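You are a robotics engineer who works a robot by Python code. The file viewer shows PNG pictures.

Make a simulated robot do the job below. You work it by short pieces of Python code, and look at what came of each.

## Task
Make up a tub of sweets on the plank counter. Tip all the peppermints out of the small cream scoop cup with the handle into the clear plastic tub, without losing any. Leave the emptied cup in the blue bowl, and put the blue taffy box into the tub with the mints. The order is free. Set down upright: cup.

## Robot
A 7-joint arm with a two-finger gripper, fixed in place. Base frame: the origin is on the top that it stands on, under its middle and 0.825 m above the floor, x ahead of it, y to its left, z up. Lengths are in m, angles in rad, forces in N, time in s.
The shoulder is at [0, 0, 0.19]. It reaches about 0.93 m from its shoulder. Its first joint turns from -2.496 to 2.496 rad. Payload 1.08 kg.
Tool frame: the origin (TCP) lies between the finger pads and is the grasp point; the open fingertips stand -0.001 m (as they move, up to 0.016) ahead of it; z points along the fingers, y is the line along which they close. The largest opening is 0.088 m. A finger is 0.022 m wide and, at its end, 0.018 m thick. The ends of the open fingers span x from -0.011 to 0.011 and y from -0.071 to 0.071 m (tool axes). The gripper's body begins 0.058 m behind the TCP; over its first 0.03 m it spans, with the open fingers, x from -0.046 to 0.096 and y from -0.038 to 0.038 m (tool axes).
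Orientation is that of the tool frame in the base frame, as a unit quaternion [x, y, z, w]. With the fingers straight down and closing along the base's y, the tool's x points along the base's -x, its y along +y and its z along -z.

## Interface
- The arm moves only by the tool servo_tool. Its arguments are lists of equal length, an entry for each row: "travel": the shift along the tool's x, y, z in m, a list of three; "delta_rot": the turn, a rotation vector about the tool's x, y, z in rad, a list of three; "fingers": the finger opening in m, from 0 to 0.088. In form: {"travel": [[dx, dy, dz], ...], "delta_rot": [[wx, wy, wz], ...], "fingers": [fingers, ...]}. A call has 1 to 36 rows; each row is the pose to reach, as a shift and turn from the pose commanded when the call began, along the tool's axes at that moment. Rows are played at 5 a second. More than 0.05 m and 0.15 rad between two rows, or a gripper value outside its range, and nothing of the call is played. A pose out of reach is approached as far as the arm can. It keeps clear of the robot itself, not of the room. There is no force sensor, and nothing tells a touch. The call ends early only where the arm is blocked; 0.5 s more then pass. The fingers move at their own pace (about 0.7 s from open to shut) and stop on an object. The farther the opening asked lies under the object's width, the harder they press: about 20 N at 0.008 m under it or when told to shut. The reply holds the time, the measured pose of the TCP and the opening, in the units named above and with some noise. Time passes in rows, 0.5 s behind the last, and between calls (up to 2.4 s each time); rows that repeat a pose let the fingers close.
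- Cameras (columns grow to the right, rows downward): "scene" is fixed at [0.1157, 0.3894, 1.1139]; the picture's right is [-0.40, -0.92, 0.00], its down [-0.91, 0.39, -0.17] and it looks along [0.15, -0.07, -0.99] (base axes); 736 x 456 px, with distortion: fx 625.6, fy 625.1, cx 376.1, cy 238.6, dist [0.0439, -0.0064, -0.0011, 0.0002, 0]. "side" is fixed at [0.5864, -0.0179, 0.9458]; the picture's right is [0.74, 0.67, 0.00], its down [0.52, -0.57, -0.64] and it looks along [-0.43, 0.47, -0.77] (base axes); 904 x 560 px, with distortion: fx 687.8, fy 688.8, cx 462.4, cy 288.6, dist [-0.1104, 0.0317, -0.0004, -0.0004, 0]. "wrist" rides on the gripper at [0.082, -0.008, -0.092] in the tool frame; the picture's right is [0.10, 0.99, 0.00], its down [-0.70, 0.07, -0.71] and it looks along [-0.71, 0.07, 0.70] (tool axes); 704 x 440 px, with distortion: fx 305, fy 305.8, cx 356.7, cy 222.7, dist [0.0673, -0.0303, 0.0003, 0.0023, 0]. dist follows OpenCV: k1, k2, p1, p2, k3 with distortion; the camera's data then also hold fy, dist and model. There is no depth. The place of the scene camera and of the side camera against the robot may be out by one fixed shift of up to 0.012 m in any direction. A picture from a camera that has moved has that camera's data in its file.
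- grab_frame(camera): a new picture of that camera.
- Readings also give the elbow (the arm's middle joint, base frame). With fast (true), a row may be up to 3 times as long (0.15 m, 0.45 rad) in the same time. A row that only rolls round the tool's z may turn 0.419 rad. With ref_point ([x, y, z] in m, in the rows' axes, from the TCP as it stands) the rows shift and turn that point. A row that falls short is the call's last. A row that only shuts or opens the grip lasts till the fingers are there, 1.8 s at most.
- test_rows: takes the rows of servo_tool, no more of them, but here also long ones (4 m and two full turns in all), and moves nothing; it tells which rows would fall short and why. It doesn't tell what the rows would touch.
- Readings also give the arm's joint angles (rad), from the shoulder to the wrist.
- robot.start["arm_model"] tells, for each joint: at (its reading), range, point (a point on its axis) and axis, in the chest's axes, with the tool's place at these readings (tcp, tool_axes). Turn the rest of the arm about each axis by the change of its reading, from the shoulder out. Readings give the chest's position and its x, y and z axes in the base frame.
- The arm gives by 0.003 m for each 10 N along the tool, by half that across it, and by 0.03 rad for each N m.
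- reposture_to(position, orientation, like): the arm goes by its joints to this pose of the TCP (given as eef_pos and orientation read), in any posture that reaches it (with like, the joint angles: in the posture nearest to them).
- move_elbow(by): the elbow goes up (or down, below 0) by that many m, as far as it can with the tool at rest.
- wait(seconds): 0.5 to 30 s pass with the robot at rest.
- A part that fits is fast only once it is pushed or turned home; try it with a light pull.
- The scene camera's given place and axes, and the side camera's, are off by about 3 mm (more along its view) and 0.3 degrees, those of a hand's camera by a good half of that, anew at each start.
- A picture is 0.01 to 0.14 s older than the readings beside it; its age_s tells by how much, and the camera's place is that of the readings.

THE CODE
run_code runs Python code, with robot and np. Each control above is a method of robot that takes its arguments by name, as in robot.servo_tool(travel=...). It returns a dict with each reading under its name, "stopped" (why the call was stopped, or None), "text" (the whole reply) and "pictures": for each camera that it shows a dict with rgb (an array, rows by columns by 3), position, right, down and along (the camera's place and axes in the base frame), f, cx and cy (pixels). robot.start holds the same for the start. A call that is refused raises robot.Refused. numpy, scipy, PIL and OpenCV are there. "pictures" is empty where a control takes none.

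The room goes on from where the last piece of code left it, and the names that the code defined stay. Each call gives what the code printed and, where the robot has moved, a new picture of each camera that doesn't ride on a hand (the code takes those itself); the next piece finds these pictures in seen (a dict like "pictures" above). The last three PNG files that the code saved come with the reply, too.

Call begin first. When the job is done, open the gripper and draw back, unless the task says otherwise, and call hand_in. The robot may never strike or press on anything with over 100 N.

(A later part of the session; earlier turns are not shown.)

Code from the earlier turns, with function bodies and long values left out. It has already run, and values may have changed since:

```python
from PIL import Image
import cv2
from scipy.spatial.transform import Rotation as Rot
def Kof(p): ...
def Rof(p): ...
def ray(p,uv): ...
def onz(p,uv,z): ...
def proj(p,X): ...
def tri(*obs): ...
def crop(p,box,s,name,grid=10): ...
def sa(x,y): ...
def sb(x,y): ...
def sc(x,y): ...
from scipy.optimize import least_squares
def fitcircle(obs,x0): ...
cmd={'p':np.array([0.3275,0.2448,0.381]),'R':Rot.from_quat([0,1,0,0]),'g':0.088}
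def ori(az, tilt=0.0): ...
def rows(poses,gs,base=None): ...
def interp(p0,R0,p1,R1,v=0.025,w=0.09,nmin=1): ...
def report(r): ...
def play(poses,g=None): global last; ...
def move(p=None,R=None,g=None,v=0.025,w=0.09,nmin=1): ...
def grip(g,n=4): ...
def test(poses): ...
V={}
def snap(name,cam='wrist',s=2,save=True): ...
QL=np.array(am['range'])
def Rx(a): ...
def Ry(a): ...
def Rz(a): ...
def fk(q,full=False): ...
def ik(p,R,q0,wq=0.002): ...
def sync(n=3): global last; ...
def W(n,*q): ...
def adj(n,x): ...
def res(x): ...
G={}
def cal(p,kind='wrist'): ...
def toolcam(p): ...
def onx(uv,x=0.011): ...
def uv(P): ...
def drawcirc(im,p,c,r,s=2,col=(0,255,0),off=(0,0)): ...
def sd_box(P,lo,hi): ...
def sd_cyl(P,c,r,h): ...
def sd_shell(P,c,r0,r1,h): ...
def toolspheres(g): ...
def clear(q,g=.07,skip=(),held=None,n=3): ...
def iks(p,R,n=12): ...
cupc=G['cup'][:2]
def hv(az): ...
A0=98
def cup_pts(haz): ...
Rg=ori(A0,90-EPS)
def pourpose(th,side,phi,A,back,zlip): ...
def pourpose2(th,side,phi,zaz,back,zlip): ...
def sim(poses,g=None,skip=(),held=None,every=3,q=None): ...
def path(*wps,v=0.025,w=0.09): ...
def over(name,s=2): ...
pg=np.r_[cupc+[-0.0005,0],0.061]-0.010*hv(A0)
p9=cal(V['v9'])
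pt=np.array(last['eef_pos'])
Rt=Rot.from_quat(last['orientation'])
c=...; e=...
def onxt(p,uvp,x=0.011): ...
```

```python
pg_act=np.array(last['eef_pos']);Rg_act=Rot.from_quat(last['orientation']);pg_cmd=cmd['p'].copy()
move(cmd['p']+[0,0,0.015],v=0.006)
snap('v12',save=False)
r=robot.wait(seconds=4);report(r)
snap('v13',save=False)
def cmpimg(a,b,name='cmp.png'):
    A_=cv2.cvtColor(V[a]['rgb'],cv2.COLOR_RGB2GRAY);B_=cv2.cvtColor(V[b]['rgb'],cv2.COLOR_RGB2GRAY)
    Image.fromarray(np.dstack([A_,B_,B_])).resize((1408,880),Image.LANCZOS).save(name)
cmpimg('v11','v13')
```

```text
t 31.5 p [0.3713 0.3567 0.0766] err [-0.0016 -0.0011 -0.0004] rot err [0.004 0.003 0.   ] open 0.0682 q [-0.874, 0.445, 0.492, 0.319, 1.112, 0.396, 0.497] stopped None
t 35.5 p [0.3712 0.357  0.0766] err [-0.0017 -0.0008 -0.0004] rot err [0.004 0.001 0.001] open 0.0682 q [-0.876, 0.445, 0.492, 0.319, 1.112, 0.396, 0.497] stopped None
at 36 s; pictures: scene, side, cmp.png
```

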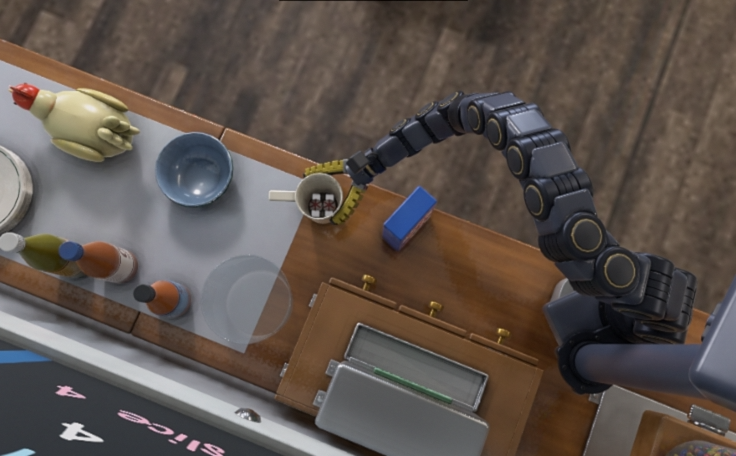

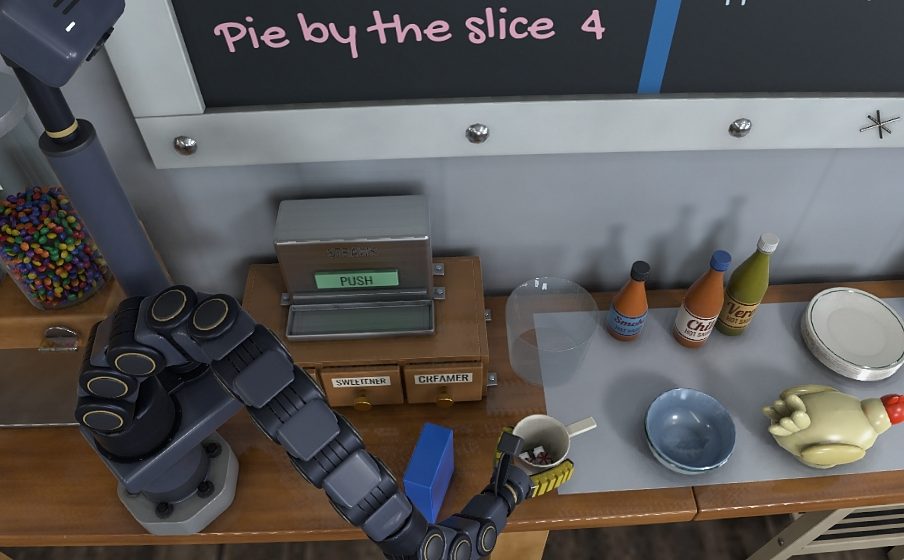

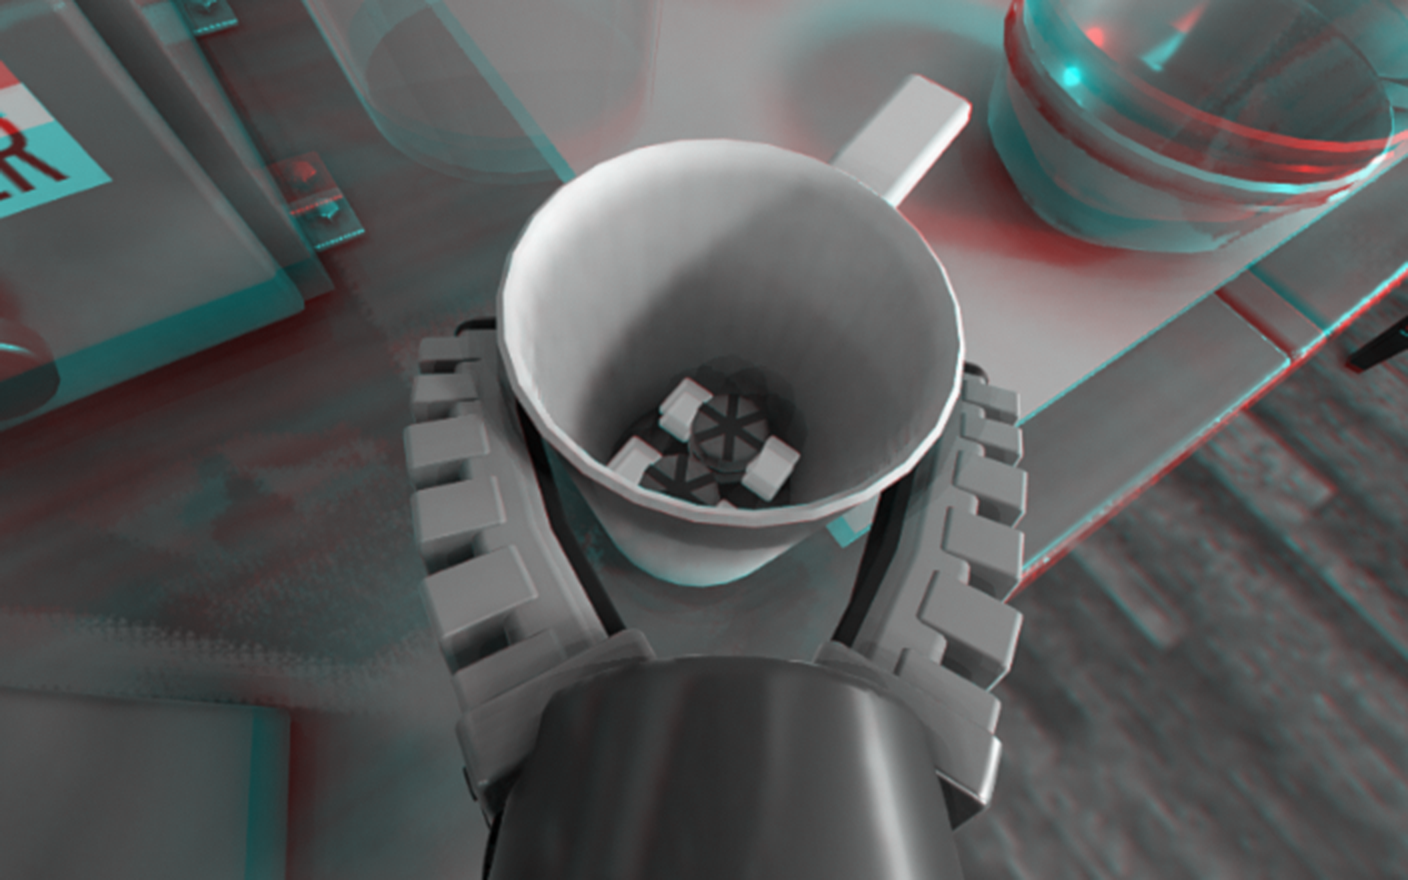

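```python
move(cmd['p']+[0,0,0.14],v=0.02)
pg=np.r_[cupc,0.061]-0.010*hv(A0)
def cup_pts(haz):
    P=[]
    for z in np.linspace(0,.086,5):
        r_=.0315+z/.086*.0085
        for a in np.arange(0,360,20): P.append(hv(a)*r_+[0,0,z])
    for r_ in (.055,.07,.085): P.append(hv(haz)*r_+[0,0,.077])
    return np.array(P)
held=Rg.inv().apply(cup_pts(64)+np.r_[cupc,0]-pg)
def pourpose(th,side,phi,A,back,zlip):
    d0=hv(A0+side*(180-phi));lip=Rg.inv().apply(np.r_[cupc,.086]+.039*d0-pg)
    Y=Rot.from_rotvec([0,0,np.radians(A-A0)]);d=Y.apply(d0)
    R=Rot.from_rotvec(np.cross([0,0,1],d)*np.radians(th))*Y*Rg
    L=np.r_[G['tub'][:2],zlip]-back*d
    return L-R.apply(lip),R
TH=[0,30,60,75,90,110,125,140]
def PP(th):
    return pourpose2(th,1,130,np.interp(th,TH,[98,90,85,85,88,92,95,97]),np.interp(th,TH,[.03,.025,.022,.022,.02,.016,.012,.010]),np.interp(th,TH,[.235,.212,.175,.16,.15,.148,.152,.162]))
pre=path(PP(0))
PO=[PP(t) for t in range(5,141,5)]
q=sim(pre,.068,['cup'],held);sim(PO,.068,['cup'],held,2,q)
test([pre[-1]]+PO)
```

```text
t 37.8 p [0.3711 0.3584 0.2159] err [-0.0018  0.0006 -0.0011] rot err [0.004 0.001 0.001] open 0.0682 q [-0.668, 0.295, 0.401, 0.394, 0.956, 0.323, 0.717] stopped None
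0 [0.368 0.369 0.216] [-0.7   0.29  0.4   0.39  0.98  0.32  0.72] 0.0 [(0.086, 'cab', 34), (0.098, 'tub', 31)]
3 [0.343 0.424 0.214] [-0.85  0.3   0.41  0.39  1.1   0.29  0.69] 0.0 [(0.045, 'tub', 32), (0.073, 'cab', 35)]
6 [0.319 0.48  0.211] [-1.02  0.31  0.41  0.37  1.23  0.27  0.68] 0.0 [(0.028, 'tub', 29), (0.085, 'cab', 36)]
7 [0.314 0.491 0.21 ] [-1.05  0.31  0.41  0.37  1.26  0.27  0.68] 0.0 [(0.027, 'tub', 28), (0.088, 'cab', 36)]
worst (0.027, 'tub', 28)
0 [0.315 0.49  0.21 ] [-1.05  0.3   0.4   0.37  1.24  0.24  0.66] 0.0 [(0.026, 'tub', 29), (0.09, 'cab', 36)]
2 [0.317 0.491 0.211] [-1.05  0.29  0.37  0.37  1.19  0.2   0.63] 0.0 [(0.023, 'tub', 34), (0.095, 'cab', 36)]
4 [0.319 0.494 0.212] [-1.05  0.28  0.32  0.37  1.12  0.17  0.63] 0.0 [(0.019, 'tub', 32), (0.095, 'smoke', 117)]
6 [0.321 0.5   0.211] [-1.04  0.28  0.26  0.36  1.04  0.15  0.64] 0.0 [(0.02, 'tub', 32), (0.085, 'smoke', 117)]
8 [0.322 0.509 0.208] [-1.04  0.29  0.22  0.35  0.95  0.15  0.61] 0.0 [(0.025, 'tub', 32), (0.071, 'smoke', 117)]
10 [0.321 0.518 0.204] [-1.06  0.3   0.2   0.34  0.89  0.14  0.51] 0.0 [(0.028, 'tub', 50), (0.059, 'smoke', 117)]
12 [0.318 0.529 0.201] [-1.1   0.31  0.21  0.33  0.85  0.13  0.33] 0.0 [(0.029, 'tub', 50), (0.051, 'smoke', 117)]
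14 [0.312 0.538 0.197] [-1.17  0.31  0.26  0.32  0.85  0.13  0.04] 0.0 [(0.028, 'tub', 24), (0.052, 'smoke', 117)]
16 [0.303 0.546 0.196] [-1.27  0.31  0.35  0.31  0.87  0.13 -0.31] 0.0 [(0.027, 'tub', 24), (0.046, 'wall', 117)]
18 [0.293 0.549 0.197] [-1.39  0.31  0.46  0.31  0.9   0.14 -0.68] 0.0 [(0.028, 'tub', 24), (0.035, 'wall', 117)]
20 [0.282 0.548 0.199] [-1.5   0.3   0.57  0.3   0.93  0.16 -1.04] 0.0 [(0.029, 'wall', 117), (0.032, 'tub', 24)]
22 [0.273 0.543 0.201] [-1.52  0.29  0.63  0.31  1.05  0.18 -1.43] 0.0 [(0.027, 'wall', 117), (0.037, 'tub', 24)]
24 [0.264 0.536 0.204] [-1.45  0.3   0.63  0.33  1.23  0.22 -1.82] 0.0 [(0.027, 'wall', 117), (0.03, 'cab', 14)]
26 [0.257 0.529 0.208] [-1.39  0.31  0.63  0.36  1.34  0.27 -2.11] 0.0 [(0.017, 'cab', 14), (0.028, 'wall', 117)]
27 [0.254 0.526 0.21 ] [-1.37  0.32  0.63  0.36  1.37  0.3  -2.23] 0.0 [(0.01, 'cab', 14), (0.028, 'wall', 117)]
worst (0.01, 'cab', 14)
every row is in reach
at 38 s; pictures: scene, side
```

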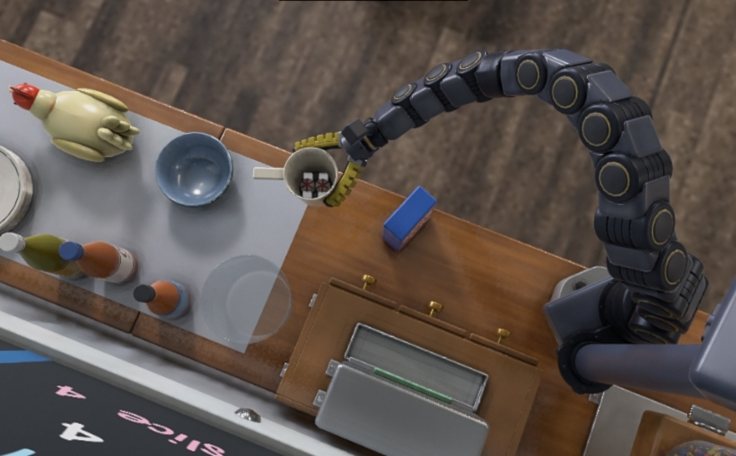

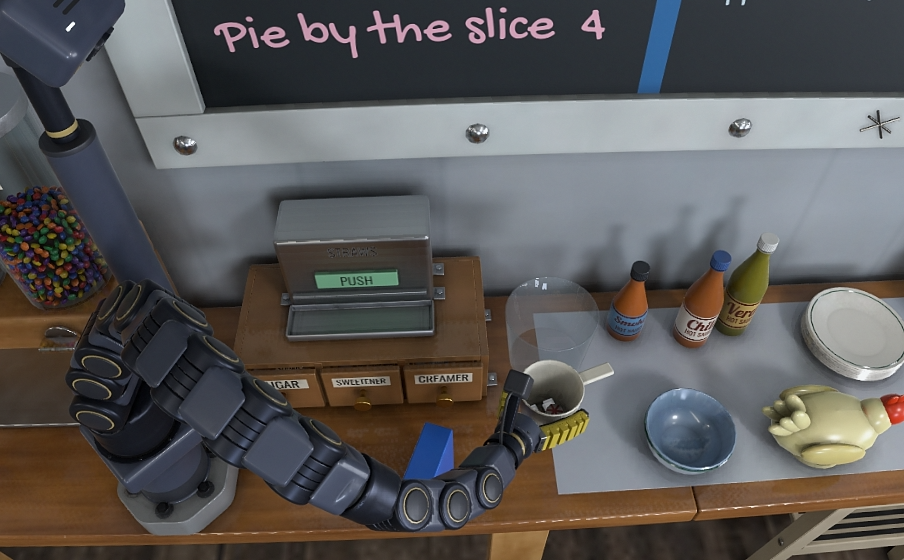

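```python
play(path(PP(0),v=0.018))
play([PP(t) for t in np.arange(4,61,4)])
snap('p1');over('p1')
```

```text
t 40.4 p [0.3122 0.4906 0.2095] err [-0.0015 -0.0001 -0.0005] rot err [0.004 0.003 0.   ] open 0.0682 q [-1.079, 0.312, 0.435, 0.363, 1.222, 0.267, 0.693] stopped None
t 43.8 p [0.3175 0.523  0.201 ] err [-0.0017 -0.0002 -0.0008] rot err [0.002 0.001 0.003] open 0.0679 q [-1.049, 0.3, 0.178, 0.339, 0.948, 0.133, 0.377] stopped None
at 44 s; pictures: scene, side, p1.png
```

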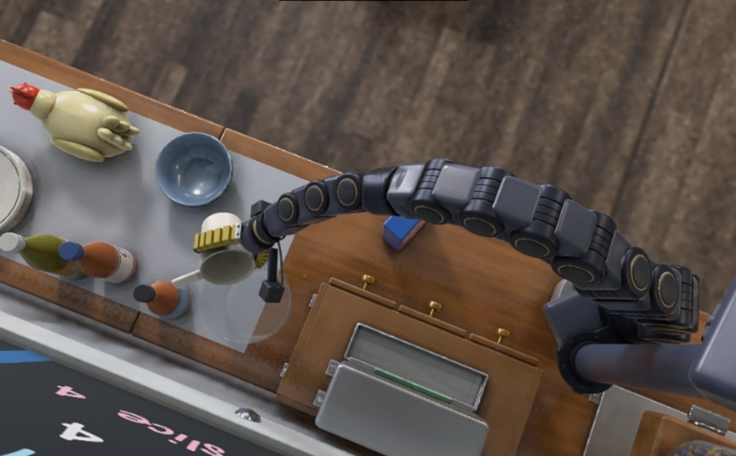

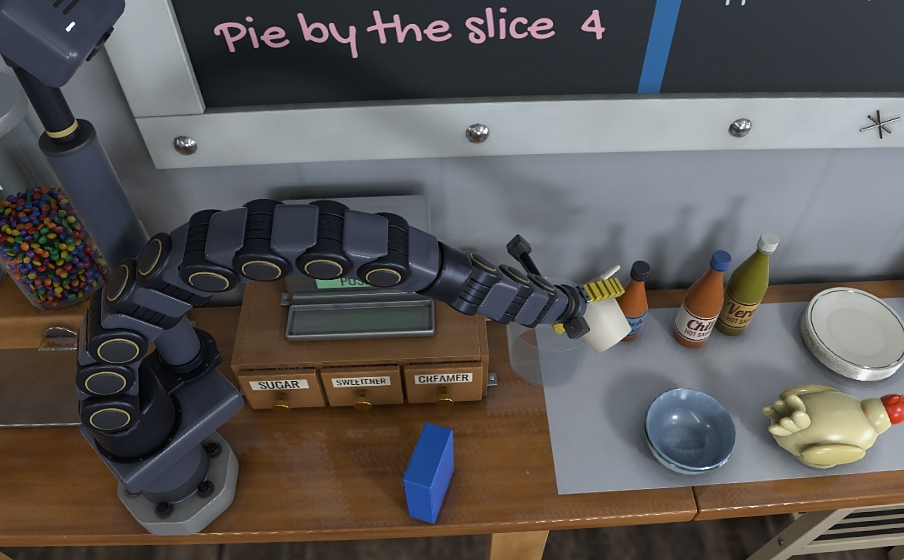

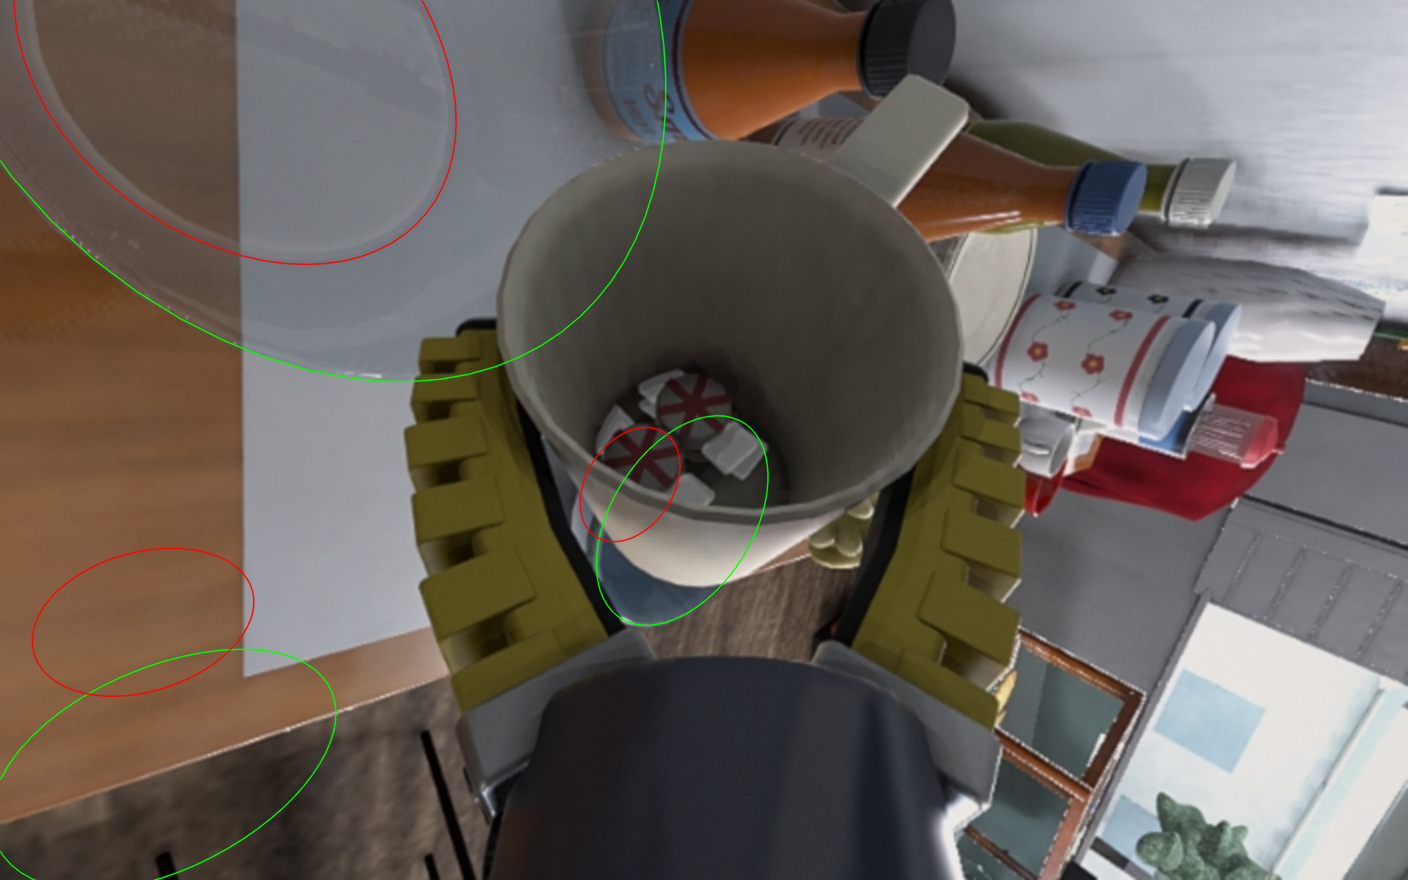

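```python
def PP(th):
    return pourpose2(th,1,130,np.interp(th,TH,[98,90,85,85,88,92,95,97]),np.interp(th,TH,[.03,.025,.022,.022,.02,.016,.012,.010]),np.interp(th,TH,[.235,.212,.175,.156,.143,.142,.150,.162]))
PO=[PP(t) for t in np.arange(62.5,95.1,2.5)]
sim(PO,.068,['cup'],held,4)
play(PO)
G['cup0']=G['cup'].copy()
def over(name,s=2,which=(('tub',.061),)):
    p=cal(V[name]);im=cv2.resize(p['rgb'],None,fx=s,fy=s,interpolation=cv2.INTER_CUBIC)
    for n,rb in which:
        for z,r_,col in ((G[n][2],G[n][3],(0,255,0)),(0,rb,(255,0,0))):
            a=np.linspace(0,2*np.pi,120);P=np.c_[G[n][0]+r_*np.cos(a),G[n][1]+r_*np.sin(a),np.full(120,z)]
            d=P-p['position'];ok=d@p['along']/np.linalg.norm(d,axis=1)>0.58
            for x,y in (proj(p,P)[ok]+.5)*s-.5: cv2.circle(im,(int(round(x)),int(round(y))),1,col,-1)
    Image.fromarray(im).save(name+'.png')
snap('p2');over('p2')
```

```text
0 [0.318 0.526 0.201] [-1.05  0.31  0.17  0.33  0.93  0.14  0.35] 0.0 [(0.027, 'tub', 50), (0.052, 'smoke', 117)]
4 [0.314 0.536 0.195] [-1.12  0.31  0.22  0.33  0.93  0.13  0.07] 0.0 [(0.026, 'tub', 24), (0.049, 'smoke', 117)]
8 [0.306 0.544 0.191] [-1.22  0.32  0.3   0.32  0.95  0.13 -0.28] 0.0 [(0.022, 'tub', 24), (0.049, 'wall', 117)]
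12 [0.295 0.549 0.189] [-1.33  0.32  0.41  0.31  0.99  0.14 -0.66] 0.0 [(0.02, 'tub', 24), (0.038, 'wall', 117)]
13 [0.293 0.549 0.19 ] [-1.36  0.31  0.44  0.31  1.    0.14 -0.75] 0.0 [(0.021, 'tub', 24), (0.035, 'wall', 117)]
worst (0.019, 'tub', 24)
t 47.7 p [0.2907 0.5485 0.1907] err [-0.0021 -0.0004  0.0005] rot err [-0.001  0.005  0.   ] open 0.0679 q [-1.328, 0.312, 0.41, 0.321, 1.068, 0.138, -0.799] stopped None
at 48 s; pictures: scene, side, p2.png
```

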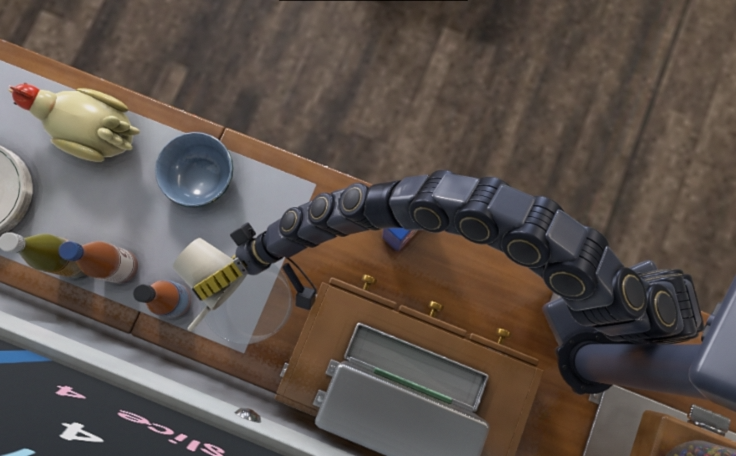

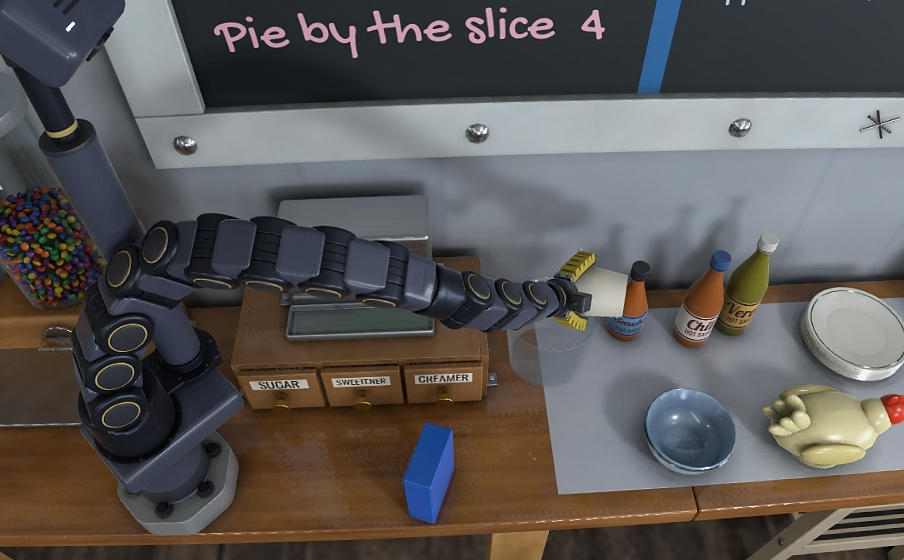

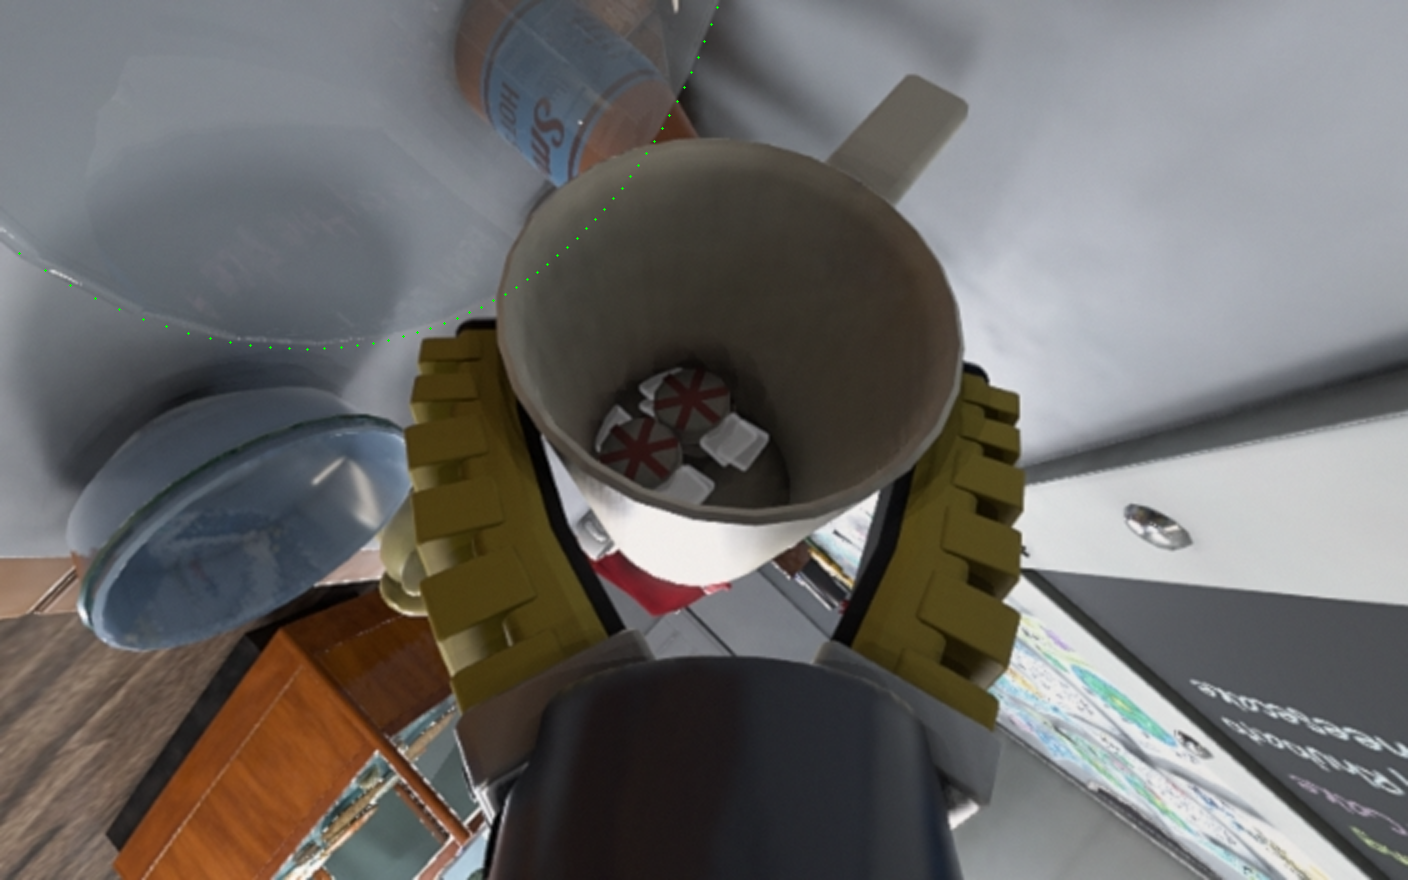

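```python
play([PP(t) for t in np.arange(96.25,105.1,1.25)])
snap('p3');over('p3')
play([PP(t) for t in np.arange(106.25,115.1,1.25)])
robot.wait(seconds=1)
snap('p4');over('p4')
```

```text
t 48.4 p [0.2912 0.5483 0.1903] err [ 0.0089  0.0005 -0.0023] rot err [-0.092  0.155 -0.13 ] open 0.0679 q [-1.326, 0.314, 0.41, 0.321, 1.068, 0.138, -0.798] stopped stopped in row 2: the arm was blocked (arm near the robot's body); the commanded pose is now the measured one
t: 48.4
eef_pos: [0.2912, 0.5483, 0.1903]
orientation: [-0.156, 0.873, 0.454, 0.088]
opening: 0.0679
joint angles: [-1.326, 0.314, 0.41, 0.321, 1.068, 0.138, -0.798]
elbow: [0.2281, 0.2511, 0.4321]
joints allow a turn about the tool's z of: [4.014, 0.0]
chest position: [0.001, 0.0003, 0.2743]
chest axes: [[1.0, 0.0, 0.0], [0.0, 1.0, 0.0], [0.0, 0.0, 1.0]]
stopped in row 2: the arm was blocked (arm near the robot's body); the commanded pose is now the measured one
Traceback (most recent call last):
  File "code22", line 2, in <module>
    play([PP(t) for t in np.arange(96.25,105.1,1.25)])
    ~~~~^^^^^^^^^^^^^^^^^^^^^^^^^^^^^^^^^^^^^^^^^^^^^^
  File "code4", line 34, in play
    print(r['text']); raise RuntimeError('stopped')
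                      ^^^^^^^^^^^^^^^^^^^^^^^^^^^^^
RuntimeError: stopped
at 48 s; pictures: scene, side
```

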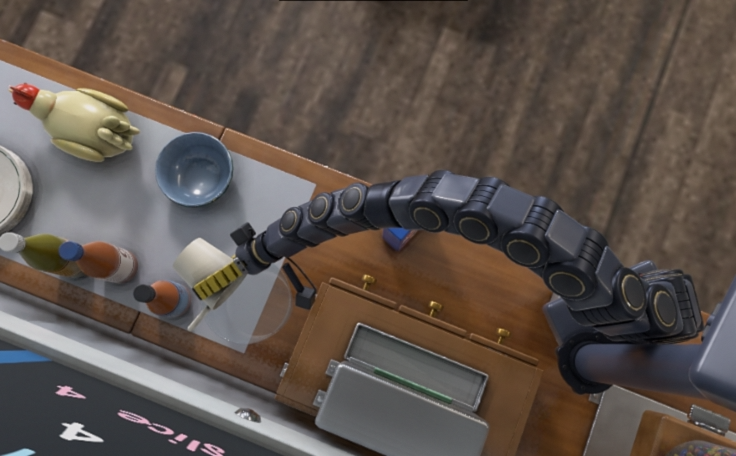

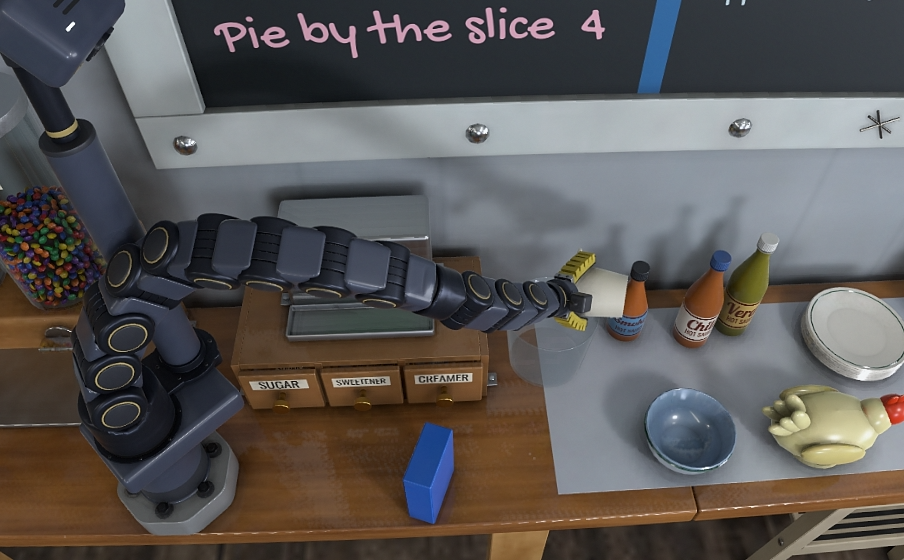

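```python
cmd['p']=np.array(last['eef_pos']);cmd['R']=Rot.from_quat(last['orientation'])
def ikq1(p,R,q1,q0):
    Rm=R.as_matrix();q0=np.clip(q0,QL[:,0]+1e-3,QL[:,1]-1e-3)
    def f(x):
        a,b=fk(np.r_[q1,x]);return np.r_[a-p,0.2*Rot.from_matrix(b@Rm.T).as_rotvec()]
    s=least_squares(f,q0[1:],bounds=(QL[1:,0],QL[1:,1]));return np.r_[q1,s.x],np.linalg.norm(s.fun)
print(fk(last['joint angles'],True)[2][8],last['elbow'])
for th in (95,115,135):
    q=np.array(last['joint angles']);p,R=PP(th);print(th)
    for q1 in np.arange(-1.33,-0.2,0.15):
        q,e=ikq1(p,R,q1,q);print('  ',q.round(2),round(e,4),fk(q,True)[2][8].round(3),clear(q,.068,['cup'],held,2))
```

```text
[0.2255 0.2496 0.4328] [0.2281, 0.2511, 0.4321]
95
   [-1.33  0.31  0.41  0.32  1.06  0.14 -0.79] 0.0 [0.226 0.25  0.433] [(0.021, 'tub', 24), (0.035, 'wall', 117)]
   [-1.18  0.32  0.28  0.34  1.34  0.15 -0.94] 0.0 [0.228 0.257 0.441] [(0.021, 'tub', 24), (0.035, 'wall', 117)]
   [-1.03  0.32  0.14  0.36  1.59  0.16 -1.03] 0.0 [0.226 0.265 0.447] [(0.021, 'tub', 24), (0.035, 'wall', 117)]
   [-0.88  0.32 -0.01  0.36  1.79  0.18 -1.03] 0.0 [0.219 0.272 0.449] [(0.021, 'tub', 24), (0.035, 'wall', 117)]
   [-0.73  0.32 -0.16  0.36  1.93  0.2  -0.98] 0.0 [0.21  0.276 0.447] [(0.021, 'tub', 24), (0.035, 'wall', 117)]
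   [-0.58  0.31 -0.31  0.34  2.04  0.21 -0.89] 0.0 [0.2   0.276 0.442] [(0.021, 'tub', 24), (0.035, 'wall', 117)]
   [-0.43  0.31 -0.43  0.32  2.1   0.22 -0.78] 0.0 [0.194 0.271 0.433] [(0.021, 'tub', 24), (0.035, 'wall', 117)]
   [-0.28  0.3  -0.54  0.28  2.11  0.21 -0.65] 0.0 [0.192 0.263 0.424] [(0.021, 'tub', 24), (0.035, 'wall', 117)]
115
   [-1.33  0.31  0.49  0.35  1.39  0.19 -1.64] 0.0 [0.235 0.227 0.414] [(0.027, 'wall', 117), (0.033, 'tub', 24)]
   [-1.18  0.32  0.35  0.38  1.63  0.21 -1.75] 0.0 [0.239 0.236 0.423] [(0.027, 'wall', 117), (0.033, 'tub', 24)]
   [-1.03  0.32  0.2   0.4   1.86  0.24 -1.79] 0.0 [0.236 0.248 0.431] [(0.027, 'wall', 117), (0.033, 'tub', 24)]
   [-0.88  0.32  0.03  0.41  2.05  0.27 -1.77] 0.0 [0.227 0.259 0.436] [(0.027, 'wall', 117), (0.033, 'tub', 24)]
   [-0.73  0.32 -0.15  0.4   2.22  0.29 -1.69] 0.0 [0.213 0.268 0.436] [(0.027, 'wall', 117), (0.033, 'tub', 24)]
   [-0.58  0.31 -0.32  0.39  2.37  0.31 -1.58] 0.0 [0.198 0.27  0.43 ] [(0.027, 'wall', 117), (0.033, 'tub', 24)]
   [-0.43  0.3  -0.47  0.37  2.48  0.31 -1.47] 0.0 [0.186 0.267 0.42 ] [(0.027, 'wall', 117), (0.033, 'tub', 24)]
   [-0.28  0.29 -0.59  0.34  2.56  0.31 -1.37] 0.0 [0.179 0.259 0.41 ] [(0.027, 'wall', 117), (0.033, 'tub', 24)]
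135
   [-1.33  0.32  0.58  0.37  1.42  0.27 -2.16] 0.0 [0.245 0.202 0.386] [(0.016, 'cab', 14), (0.028, 'wall', 117)]
   [-1.18  0.33  0.44  0.4   1.63  0.29 -2.25] 0.0 [0.252 0.211 0.396] [(0.016, 'cab', 14), (0.028, 'wall', 117)]
   [-1.03  0.33  0.28  0.42  1.84  0.33 -2.29] 0.0 [0.253 0.225 0.406] [(0.016, 'cab', 14), (0.028, 'wall', 117)]
   [-0.88  0.33  0.1   0.44  2.06  0.37 -2.27] 0.0 [0.246 0.24  0.413] [(0.016, 'cab', 14), (0.028, 'wall', 117)]
   [-0.73  0.33 -0.1   0.44  2.28  0.4  -2.2 ] 0.0 [0.229 0.254 0.416] [(0.016, 'cab', 14), (0.028, 'wall', 117)]
   [-0.58  0.32 -0.3   0.43  2.5   0.43 -2.08] 0.0 [0.207 0.262 0.411] [(0.016, 'cab', 14), (0.028, 'wall', 117)]
   [-0.43  0.31 -0.48  0.41  2.68  0.44 -1.95] 0.0 [0.187 0.261 0.401] [(0.016, 'cab', 14), (0.028, 'wall', 117)]
   [-0.28  0.29 -0.62  0.38  2.82  0.43 -1.84] 0.0 [0.175 0.253 0.389] [(0.016, 'cab', 14), (0.028, 'wall', 117)]
at 48 s; pictures: none, as the robot has not moved
```

```python
r=robot.move_elbow(by=0.014);report(r);last=r;print(r['text'])
snap('p3');over('p3')
test([PP(t) for t in np.arange(97.5,140.1,2.5)])
```

```text
t 49.2 p [0.291  0.5484 0.1903] err [-0.0002  0.0001  0.    ] rot err [0. 0. 0.] open 0.0679 q [-1.185, 0.318, 0.288, 0.344, 1.344, 0.143, -0.944] stopped None
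t: 49.2
eef_pos: [0.291, 0.5484, 0.1903]
orientation: [-0.156, 0.873, 0.454, 0.088]
opening: 0.0679
joint angles: [-1.185, 0.318, 0.288, 0.344, 1.344, 0.143, -0.944]
elbow: [0.231, 0.257, 0.4435]
chest position: [0.0009, 0.0003, 0.2743]
chest axes: [[1.0, 0.0002, 0.0], [-0.0002, 1.0, 0.0], [0.0, 0.0, 1.0]]
every row is in reach
at 49 s; pictures: scene, side, p3.png
```

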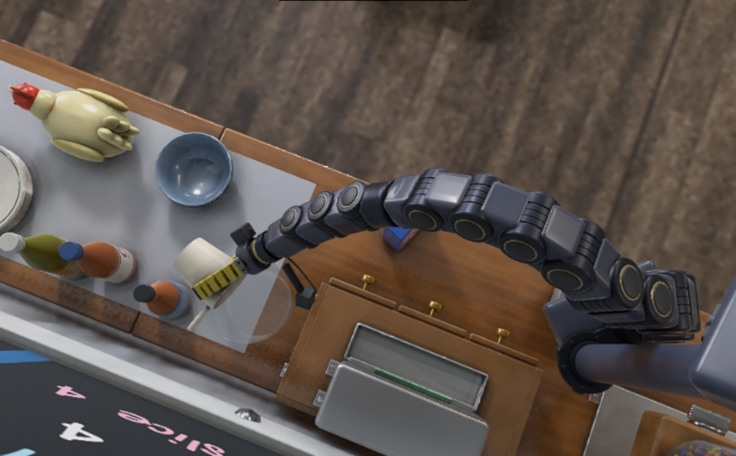

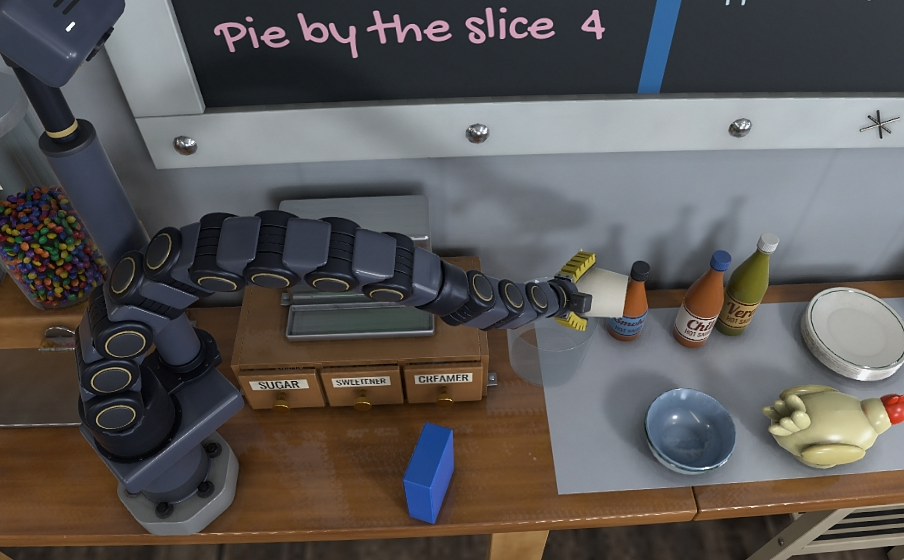

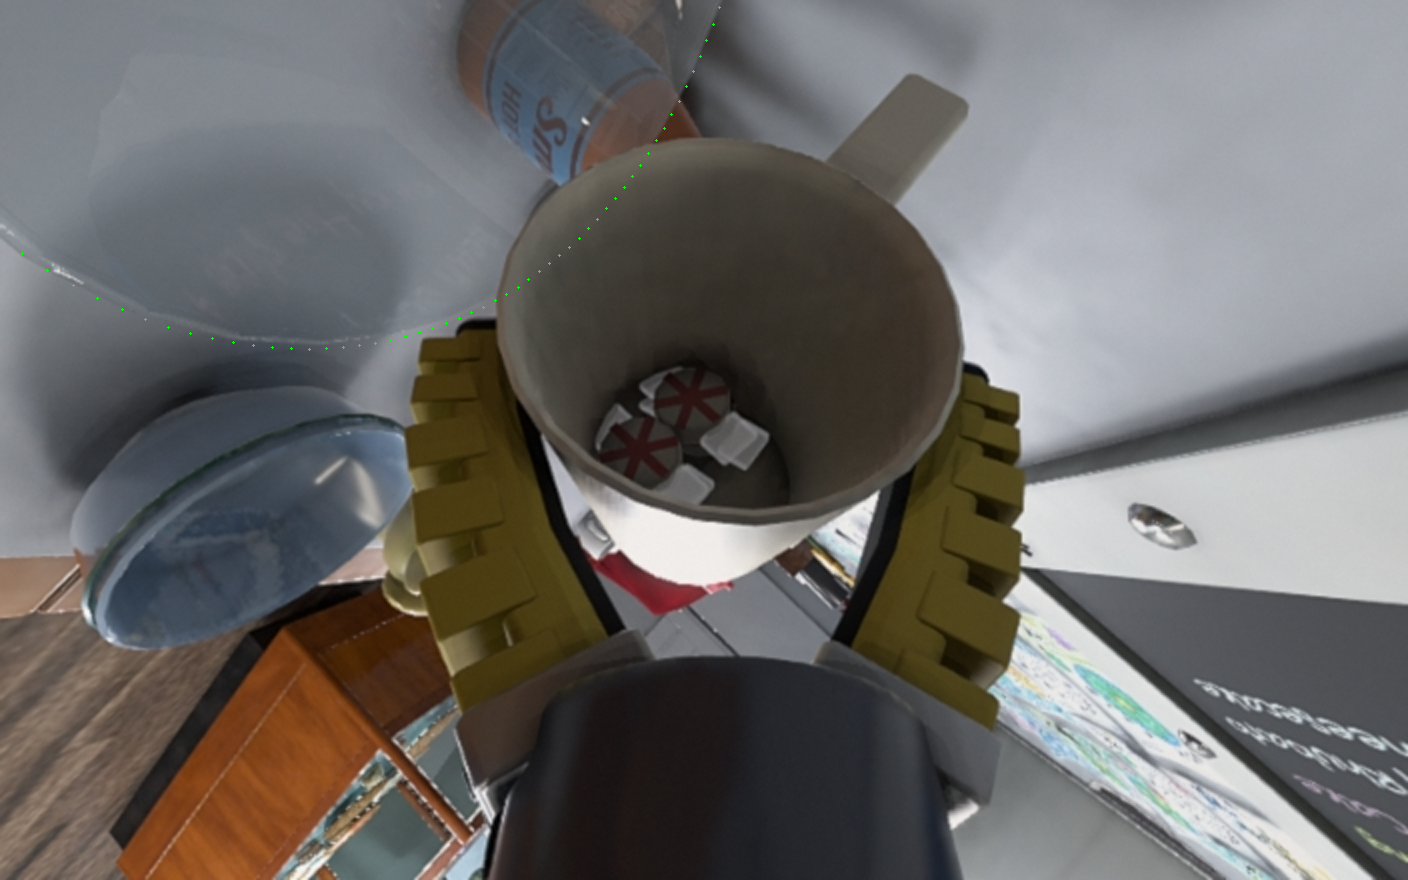

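```python
r=robot.move_elbow(by=0.012);report(r);last=r
play([PP(t) for t in np.arange(96,107.1,1.1)])
robot.wait(seconds=1)
snap('p4');over('p4')
```

```text
t 50.5 p [0.2918 0.5477 0.1906] err [ 0.0006 -0.0006  0.0003] rot err [-0.001 -0.002 -0.001] open 0.0679 q [-0.897, 0.321, 0.005, 0.365, 1.78, 0.18, -1.038] stopped None
t 53.1 p [0.2813 0.5474 0.1912] err [ 0.001   0.0002 -0.0017] rot err [ 0.002  0.001 -0.003] open 0.0679 q [-0.941, 0.321, 0.073, 0.389, 1.922, 0.218, -1.531] stopped None
at 54 s; pictures: scene, side, p4.png
```

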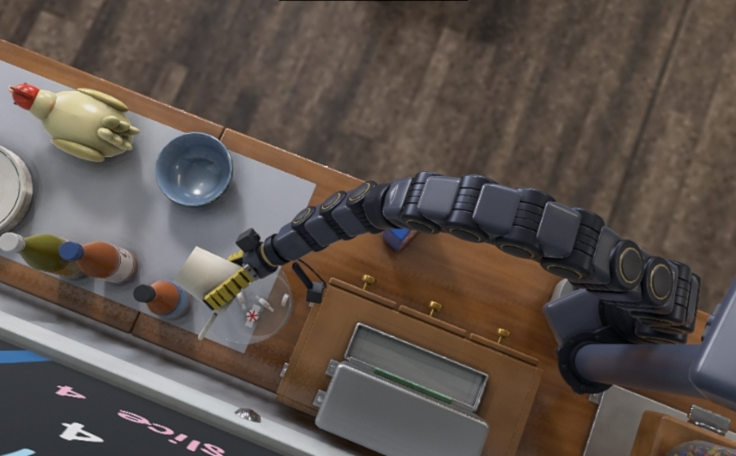

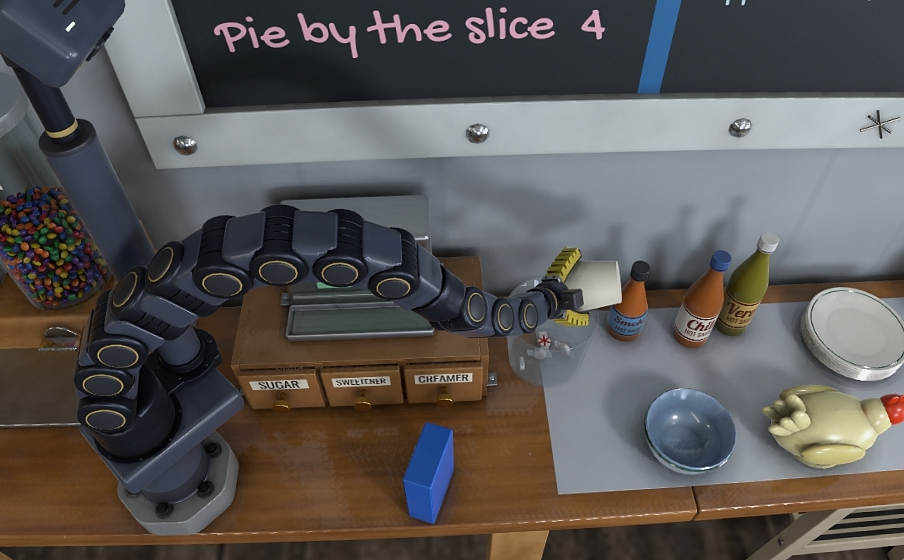

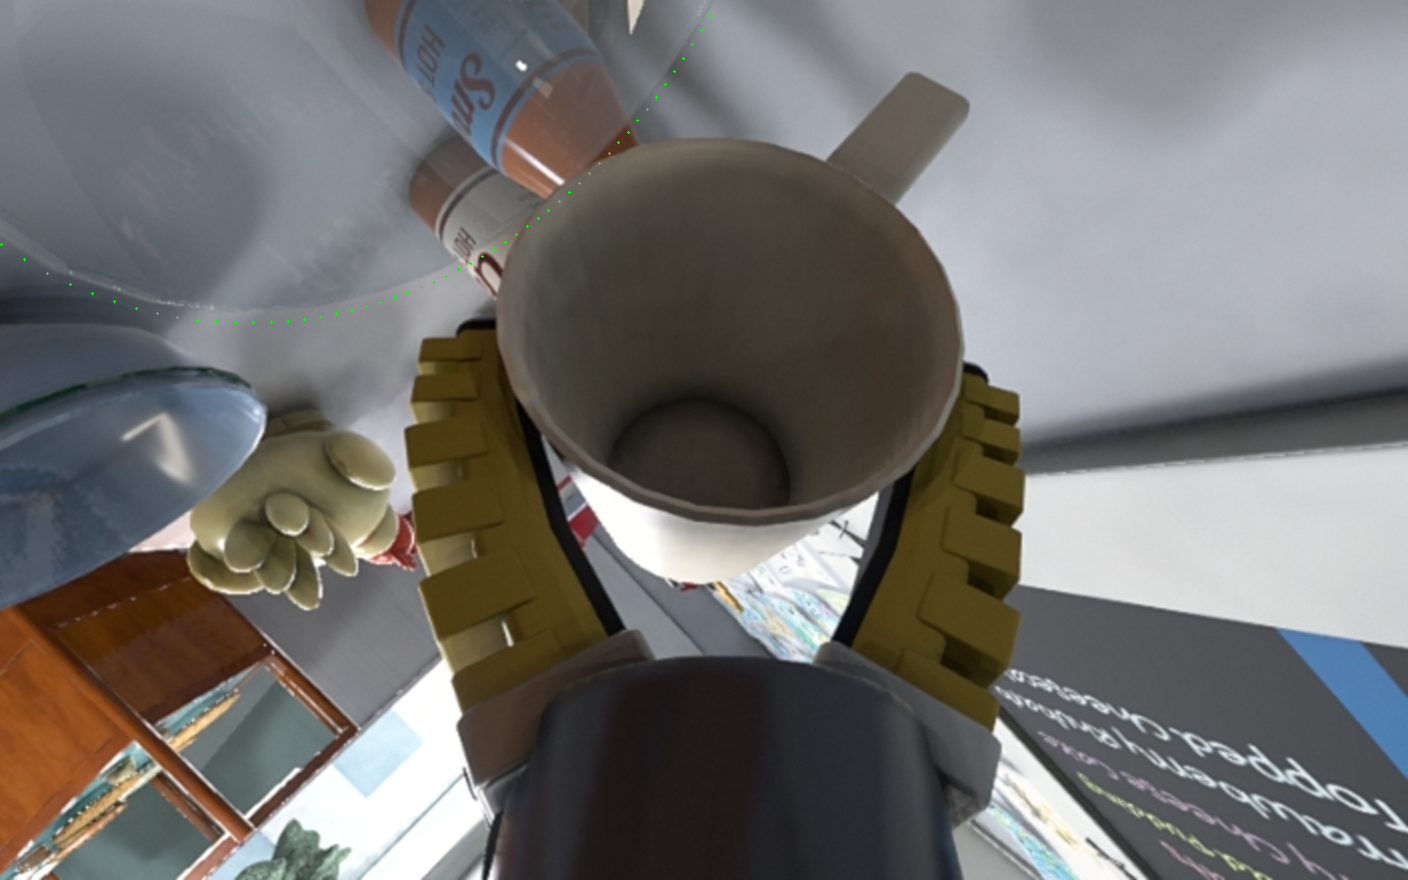

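```python
play([PP(t) for t in np.arange(109.5,120.1,2.1)]+[PP(120)]*4)
snap('p5',save=False)
back=[PP(t) for t in np.arange(115,-0.1,-5)]
sim(back,.068,['cup'],held,5)
play(back)
move([0.37,0.43,0.215],Rg,v=0.02)
snap('p6');over('p6')
sS=snap('s1','scene',save=False);sD=snap('d1','side',save=False)
a=crop(sS,(190,190,370,360),5,'a.png');b=crop(sD,(490,265,620,395),7,'b.png')
```

```text
t 56.3 p [0.2689 0.54   0.1997] err [ 0.0009 -0.0001  0.0005] rot err [ 0.001 -0.003  0.   ] open 0.0679 q [-0.934, 0.323, 0.106, 0.414, 1.997, 0.279, -1.927] stopped None
0 [0.273 0.543 0.196] [-0.94  0.32  0.09  0.4   1.98  0.25 -1.78] 0.0 [(0.027, 'wall', 117), (0.033, 'tub', 24)]
5 [0.298 0.548 0.188] [-0.9   0.32  0.01  0.35  1.67  0.17 -0.82] 0.0 [(0.019, 'tub', 24), (0.04, 'wall', 117)]
10 [0.318 0.529 0.199] [-0.8   0.31 -0.07  0.34  1.35  0.16  0.17] 0.0 [(0.027, 'tub', 50), (0.05, 'smoke', 117)]
15 [0.321 0.504 0.21 ] [-0.78  0.29 -0.02  0.37  1.46  0.18  0.49] 0.0 [(0.022, 'tub', 32), (0.078, 'smoke', 117)]
20 [0.317 0.491 0.211] [-0.78  0.3   0.07  0.4   1.66  0.25  0.51] 0.0 [(0.023, 'tub', 34), (0.095, 'cab', 36)]
23 [0.314 0.491 0.21 ] [-0.76  0.32  0.11  0.4   1.69  0.31  0.58] 0.0 [(0.027, 'tub', 28), (0.088, 'cab', 36)]
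worst (0.019, 'tub', 24)
t 61.6 p [0.3142 0.492  0.2106] err [0.0005 0.0013 0.0006] rot err [-0.    -0.001 -0.002] open 0.0679 q [-0.829, 0.321, 0.185, 0.394, 1.595, 0.3, 0.588] stopped None
t 63.0 p [0.3703 0.4293 0.2157] err [ 0.0003 -0.0007  0.0007] rot err [-0.    -0.001 -0.002] open 0.0679 q [-0.621, 0.328, 0.154, 0.377, 1.428, 0.34, 0.691] stopped None
at 63 s; pictures: scene, side, p6.png, a.png, b.png
```

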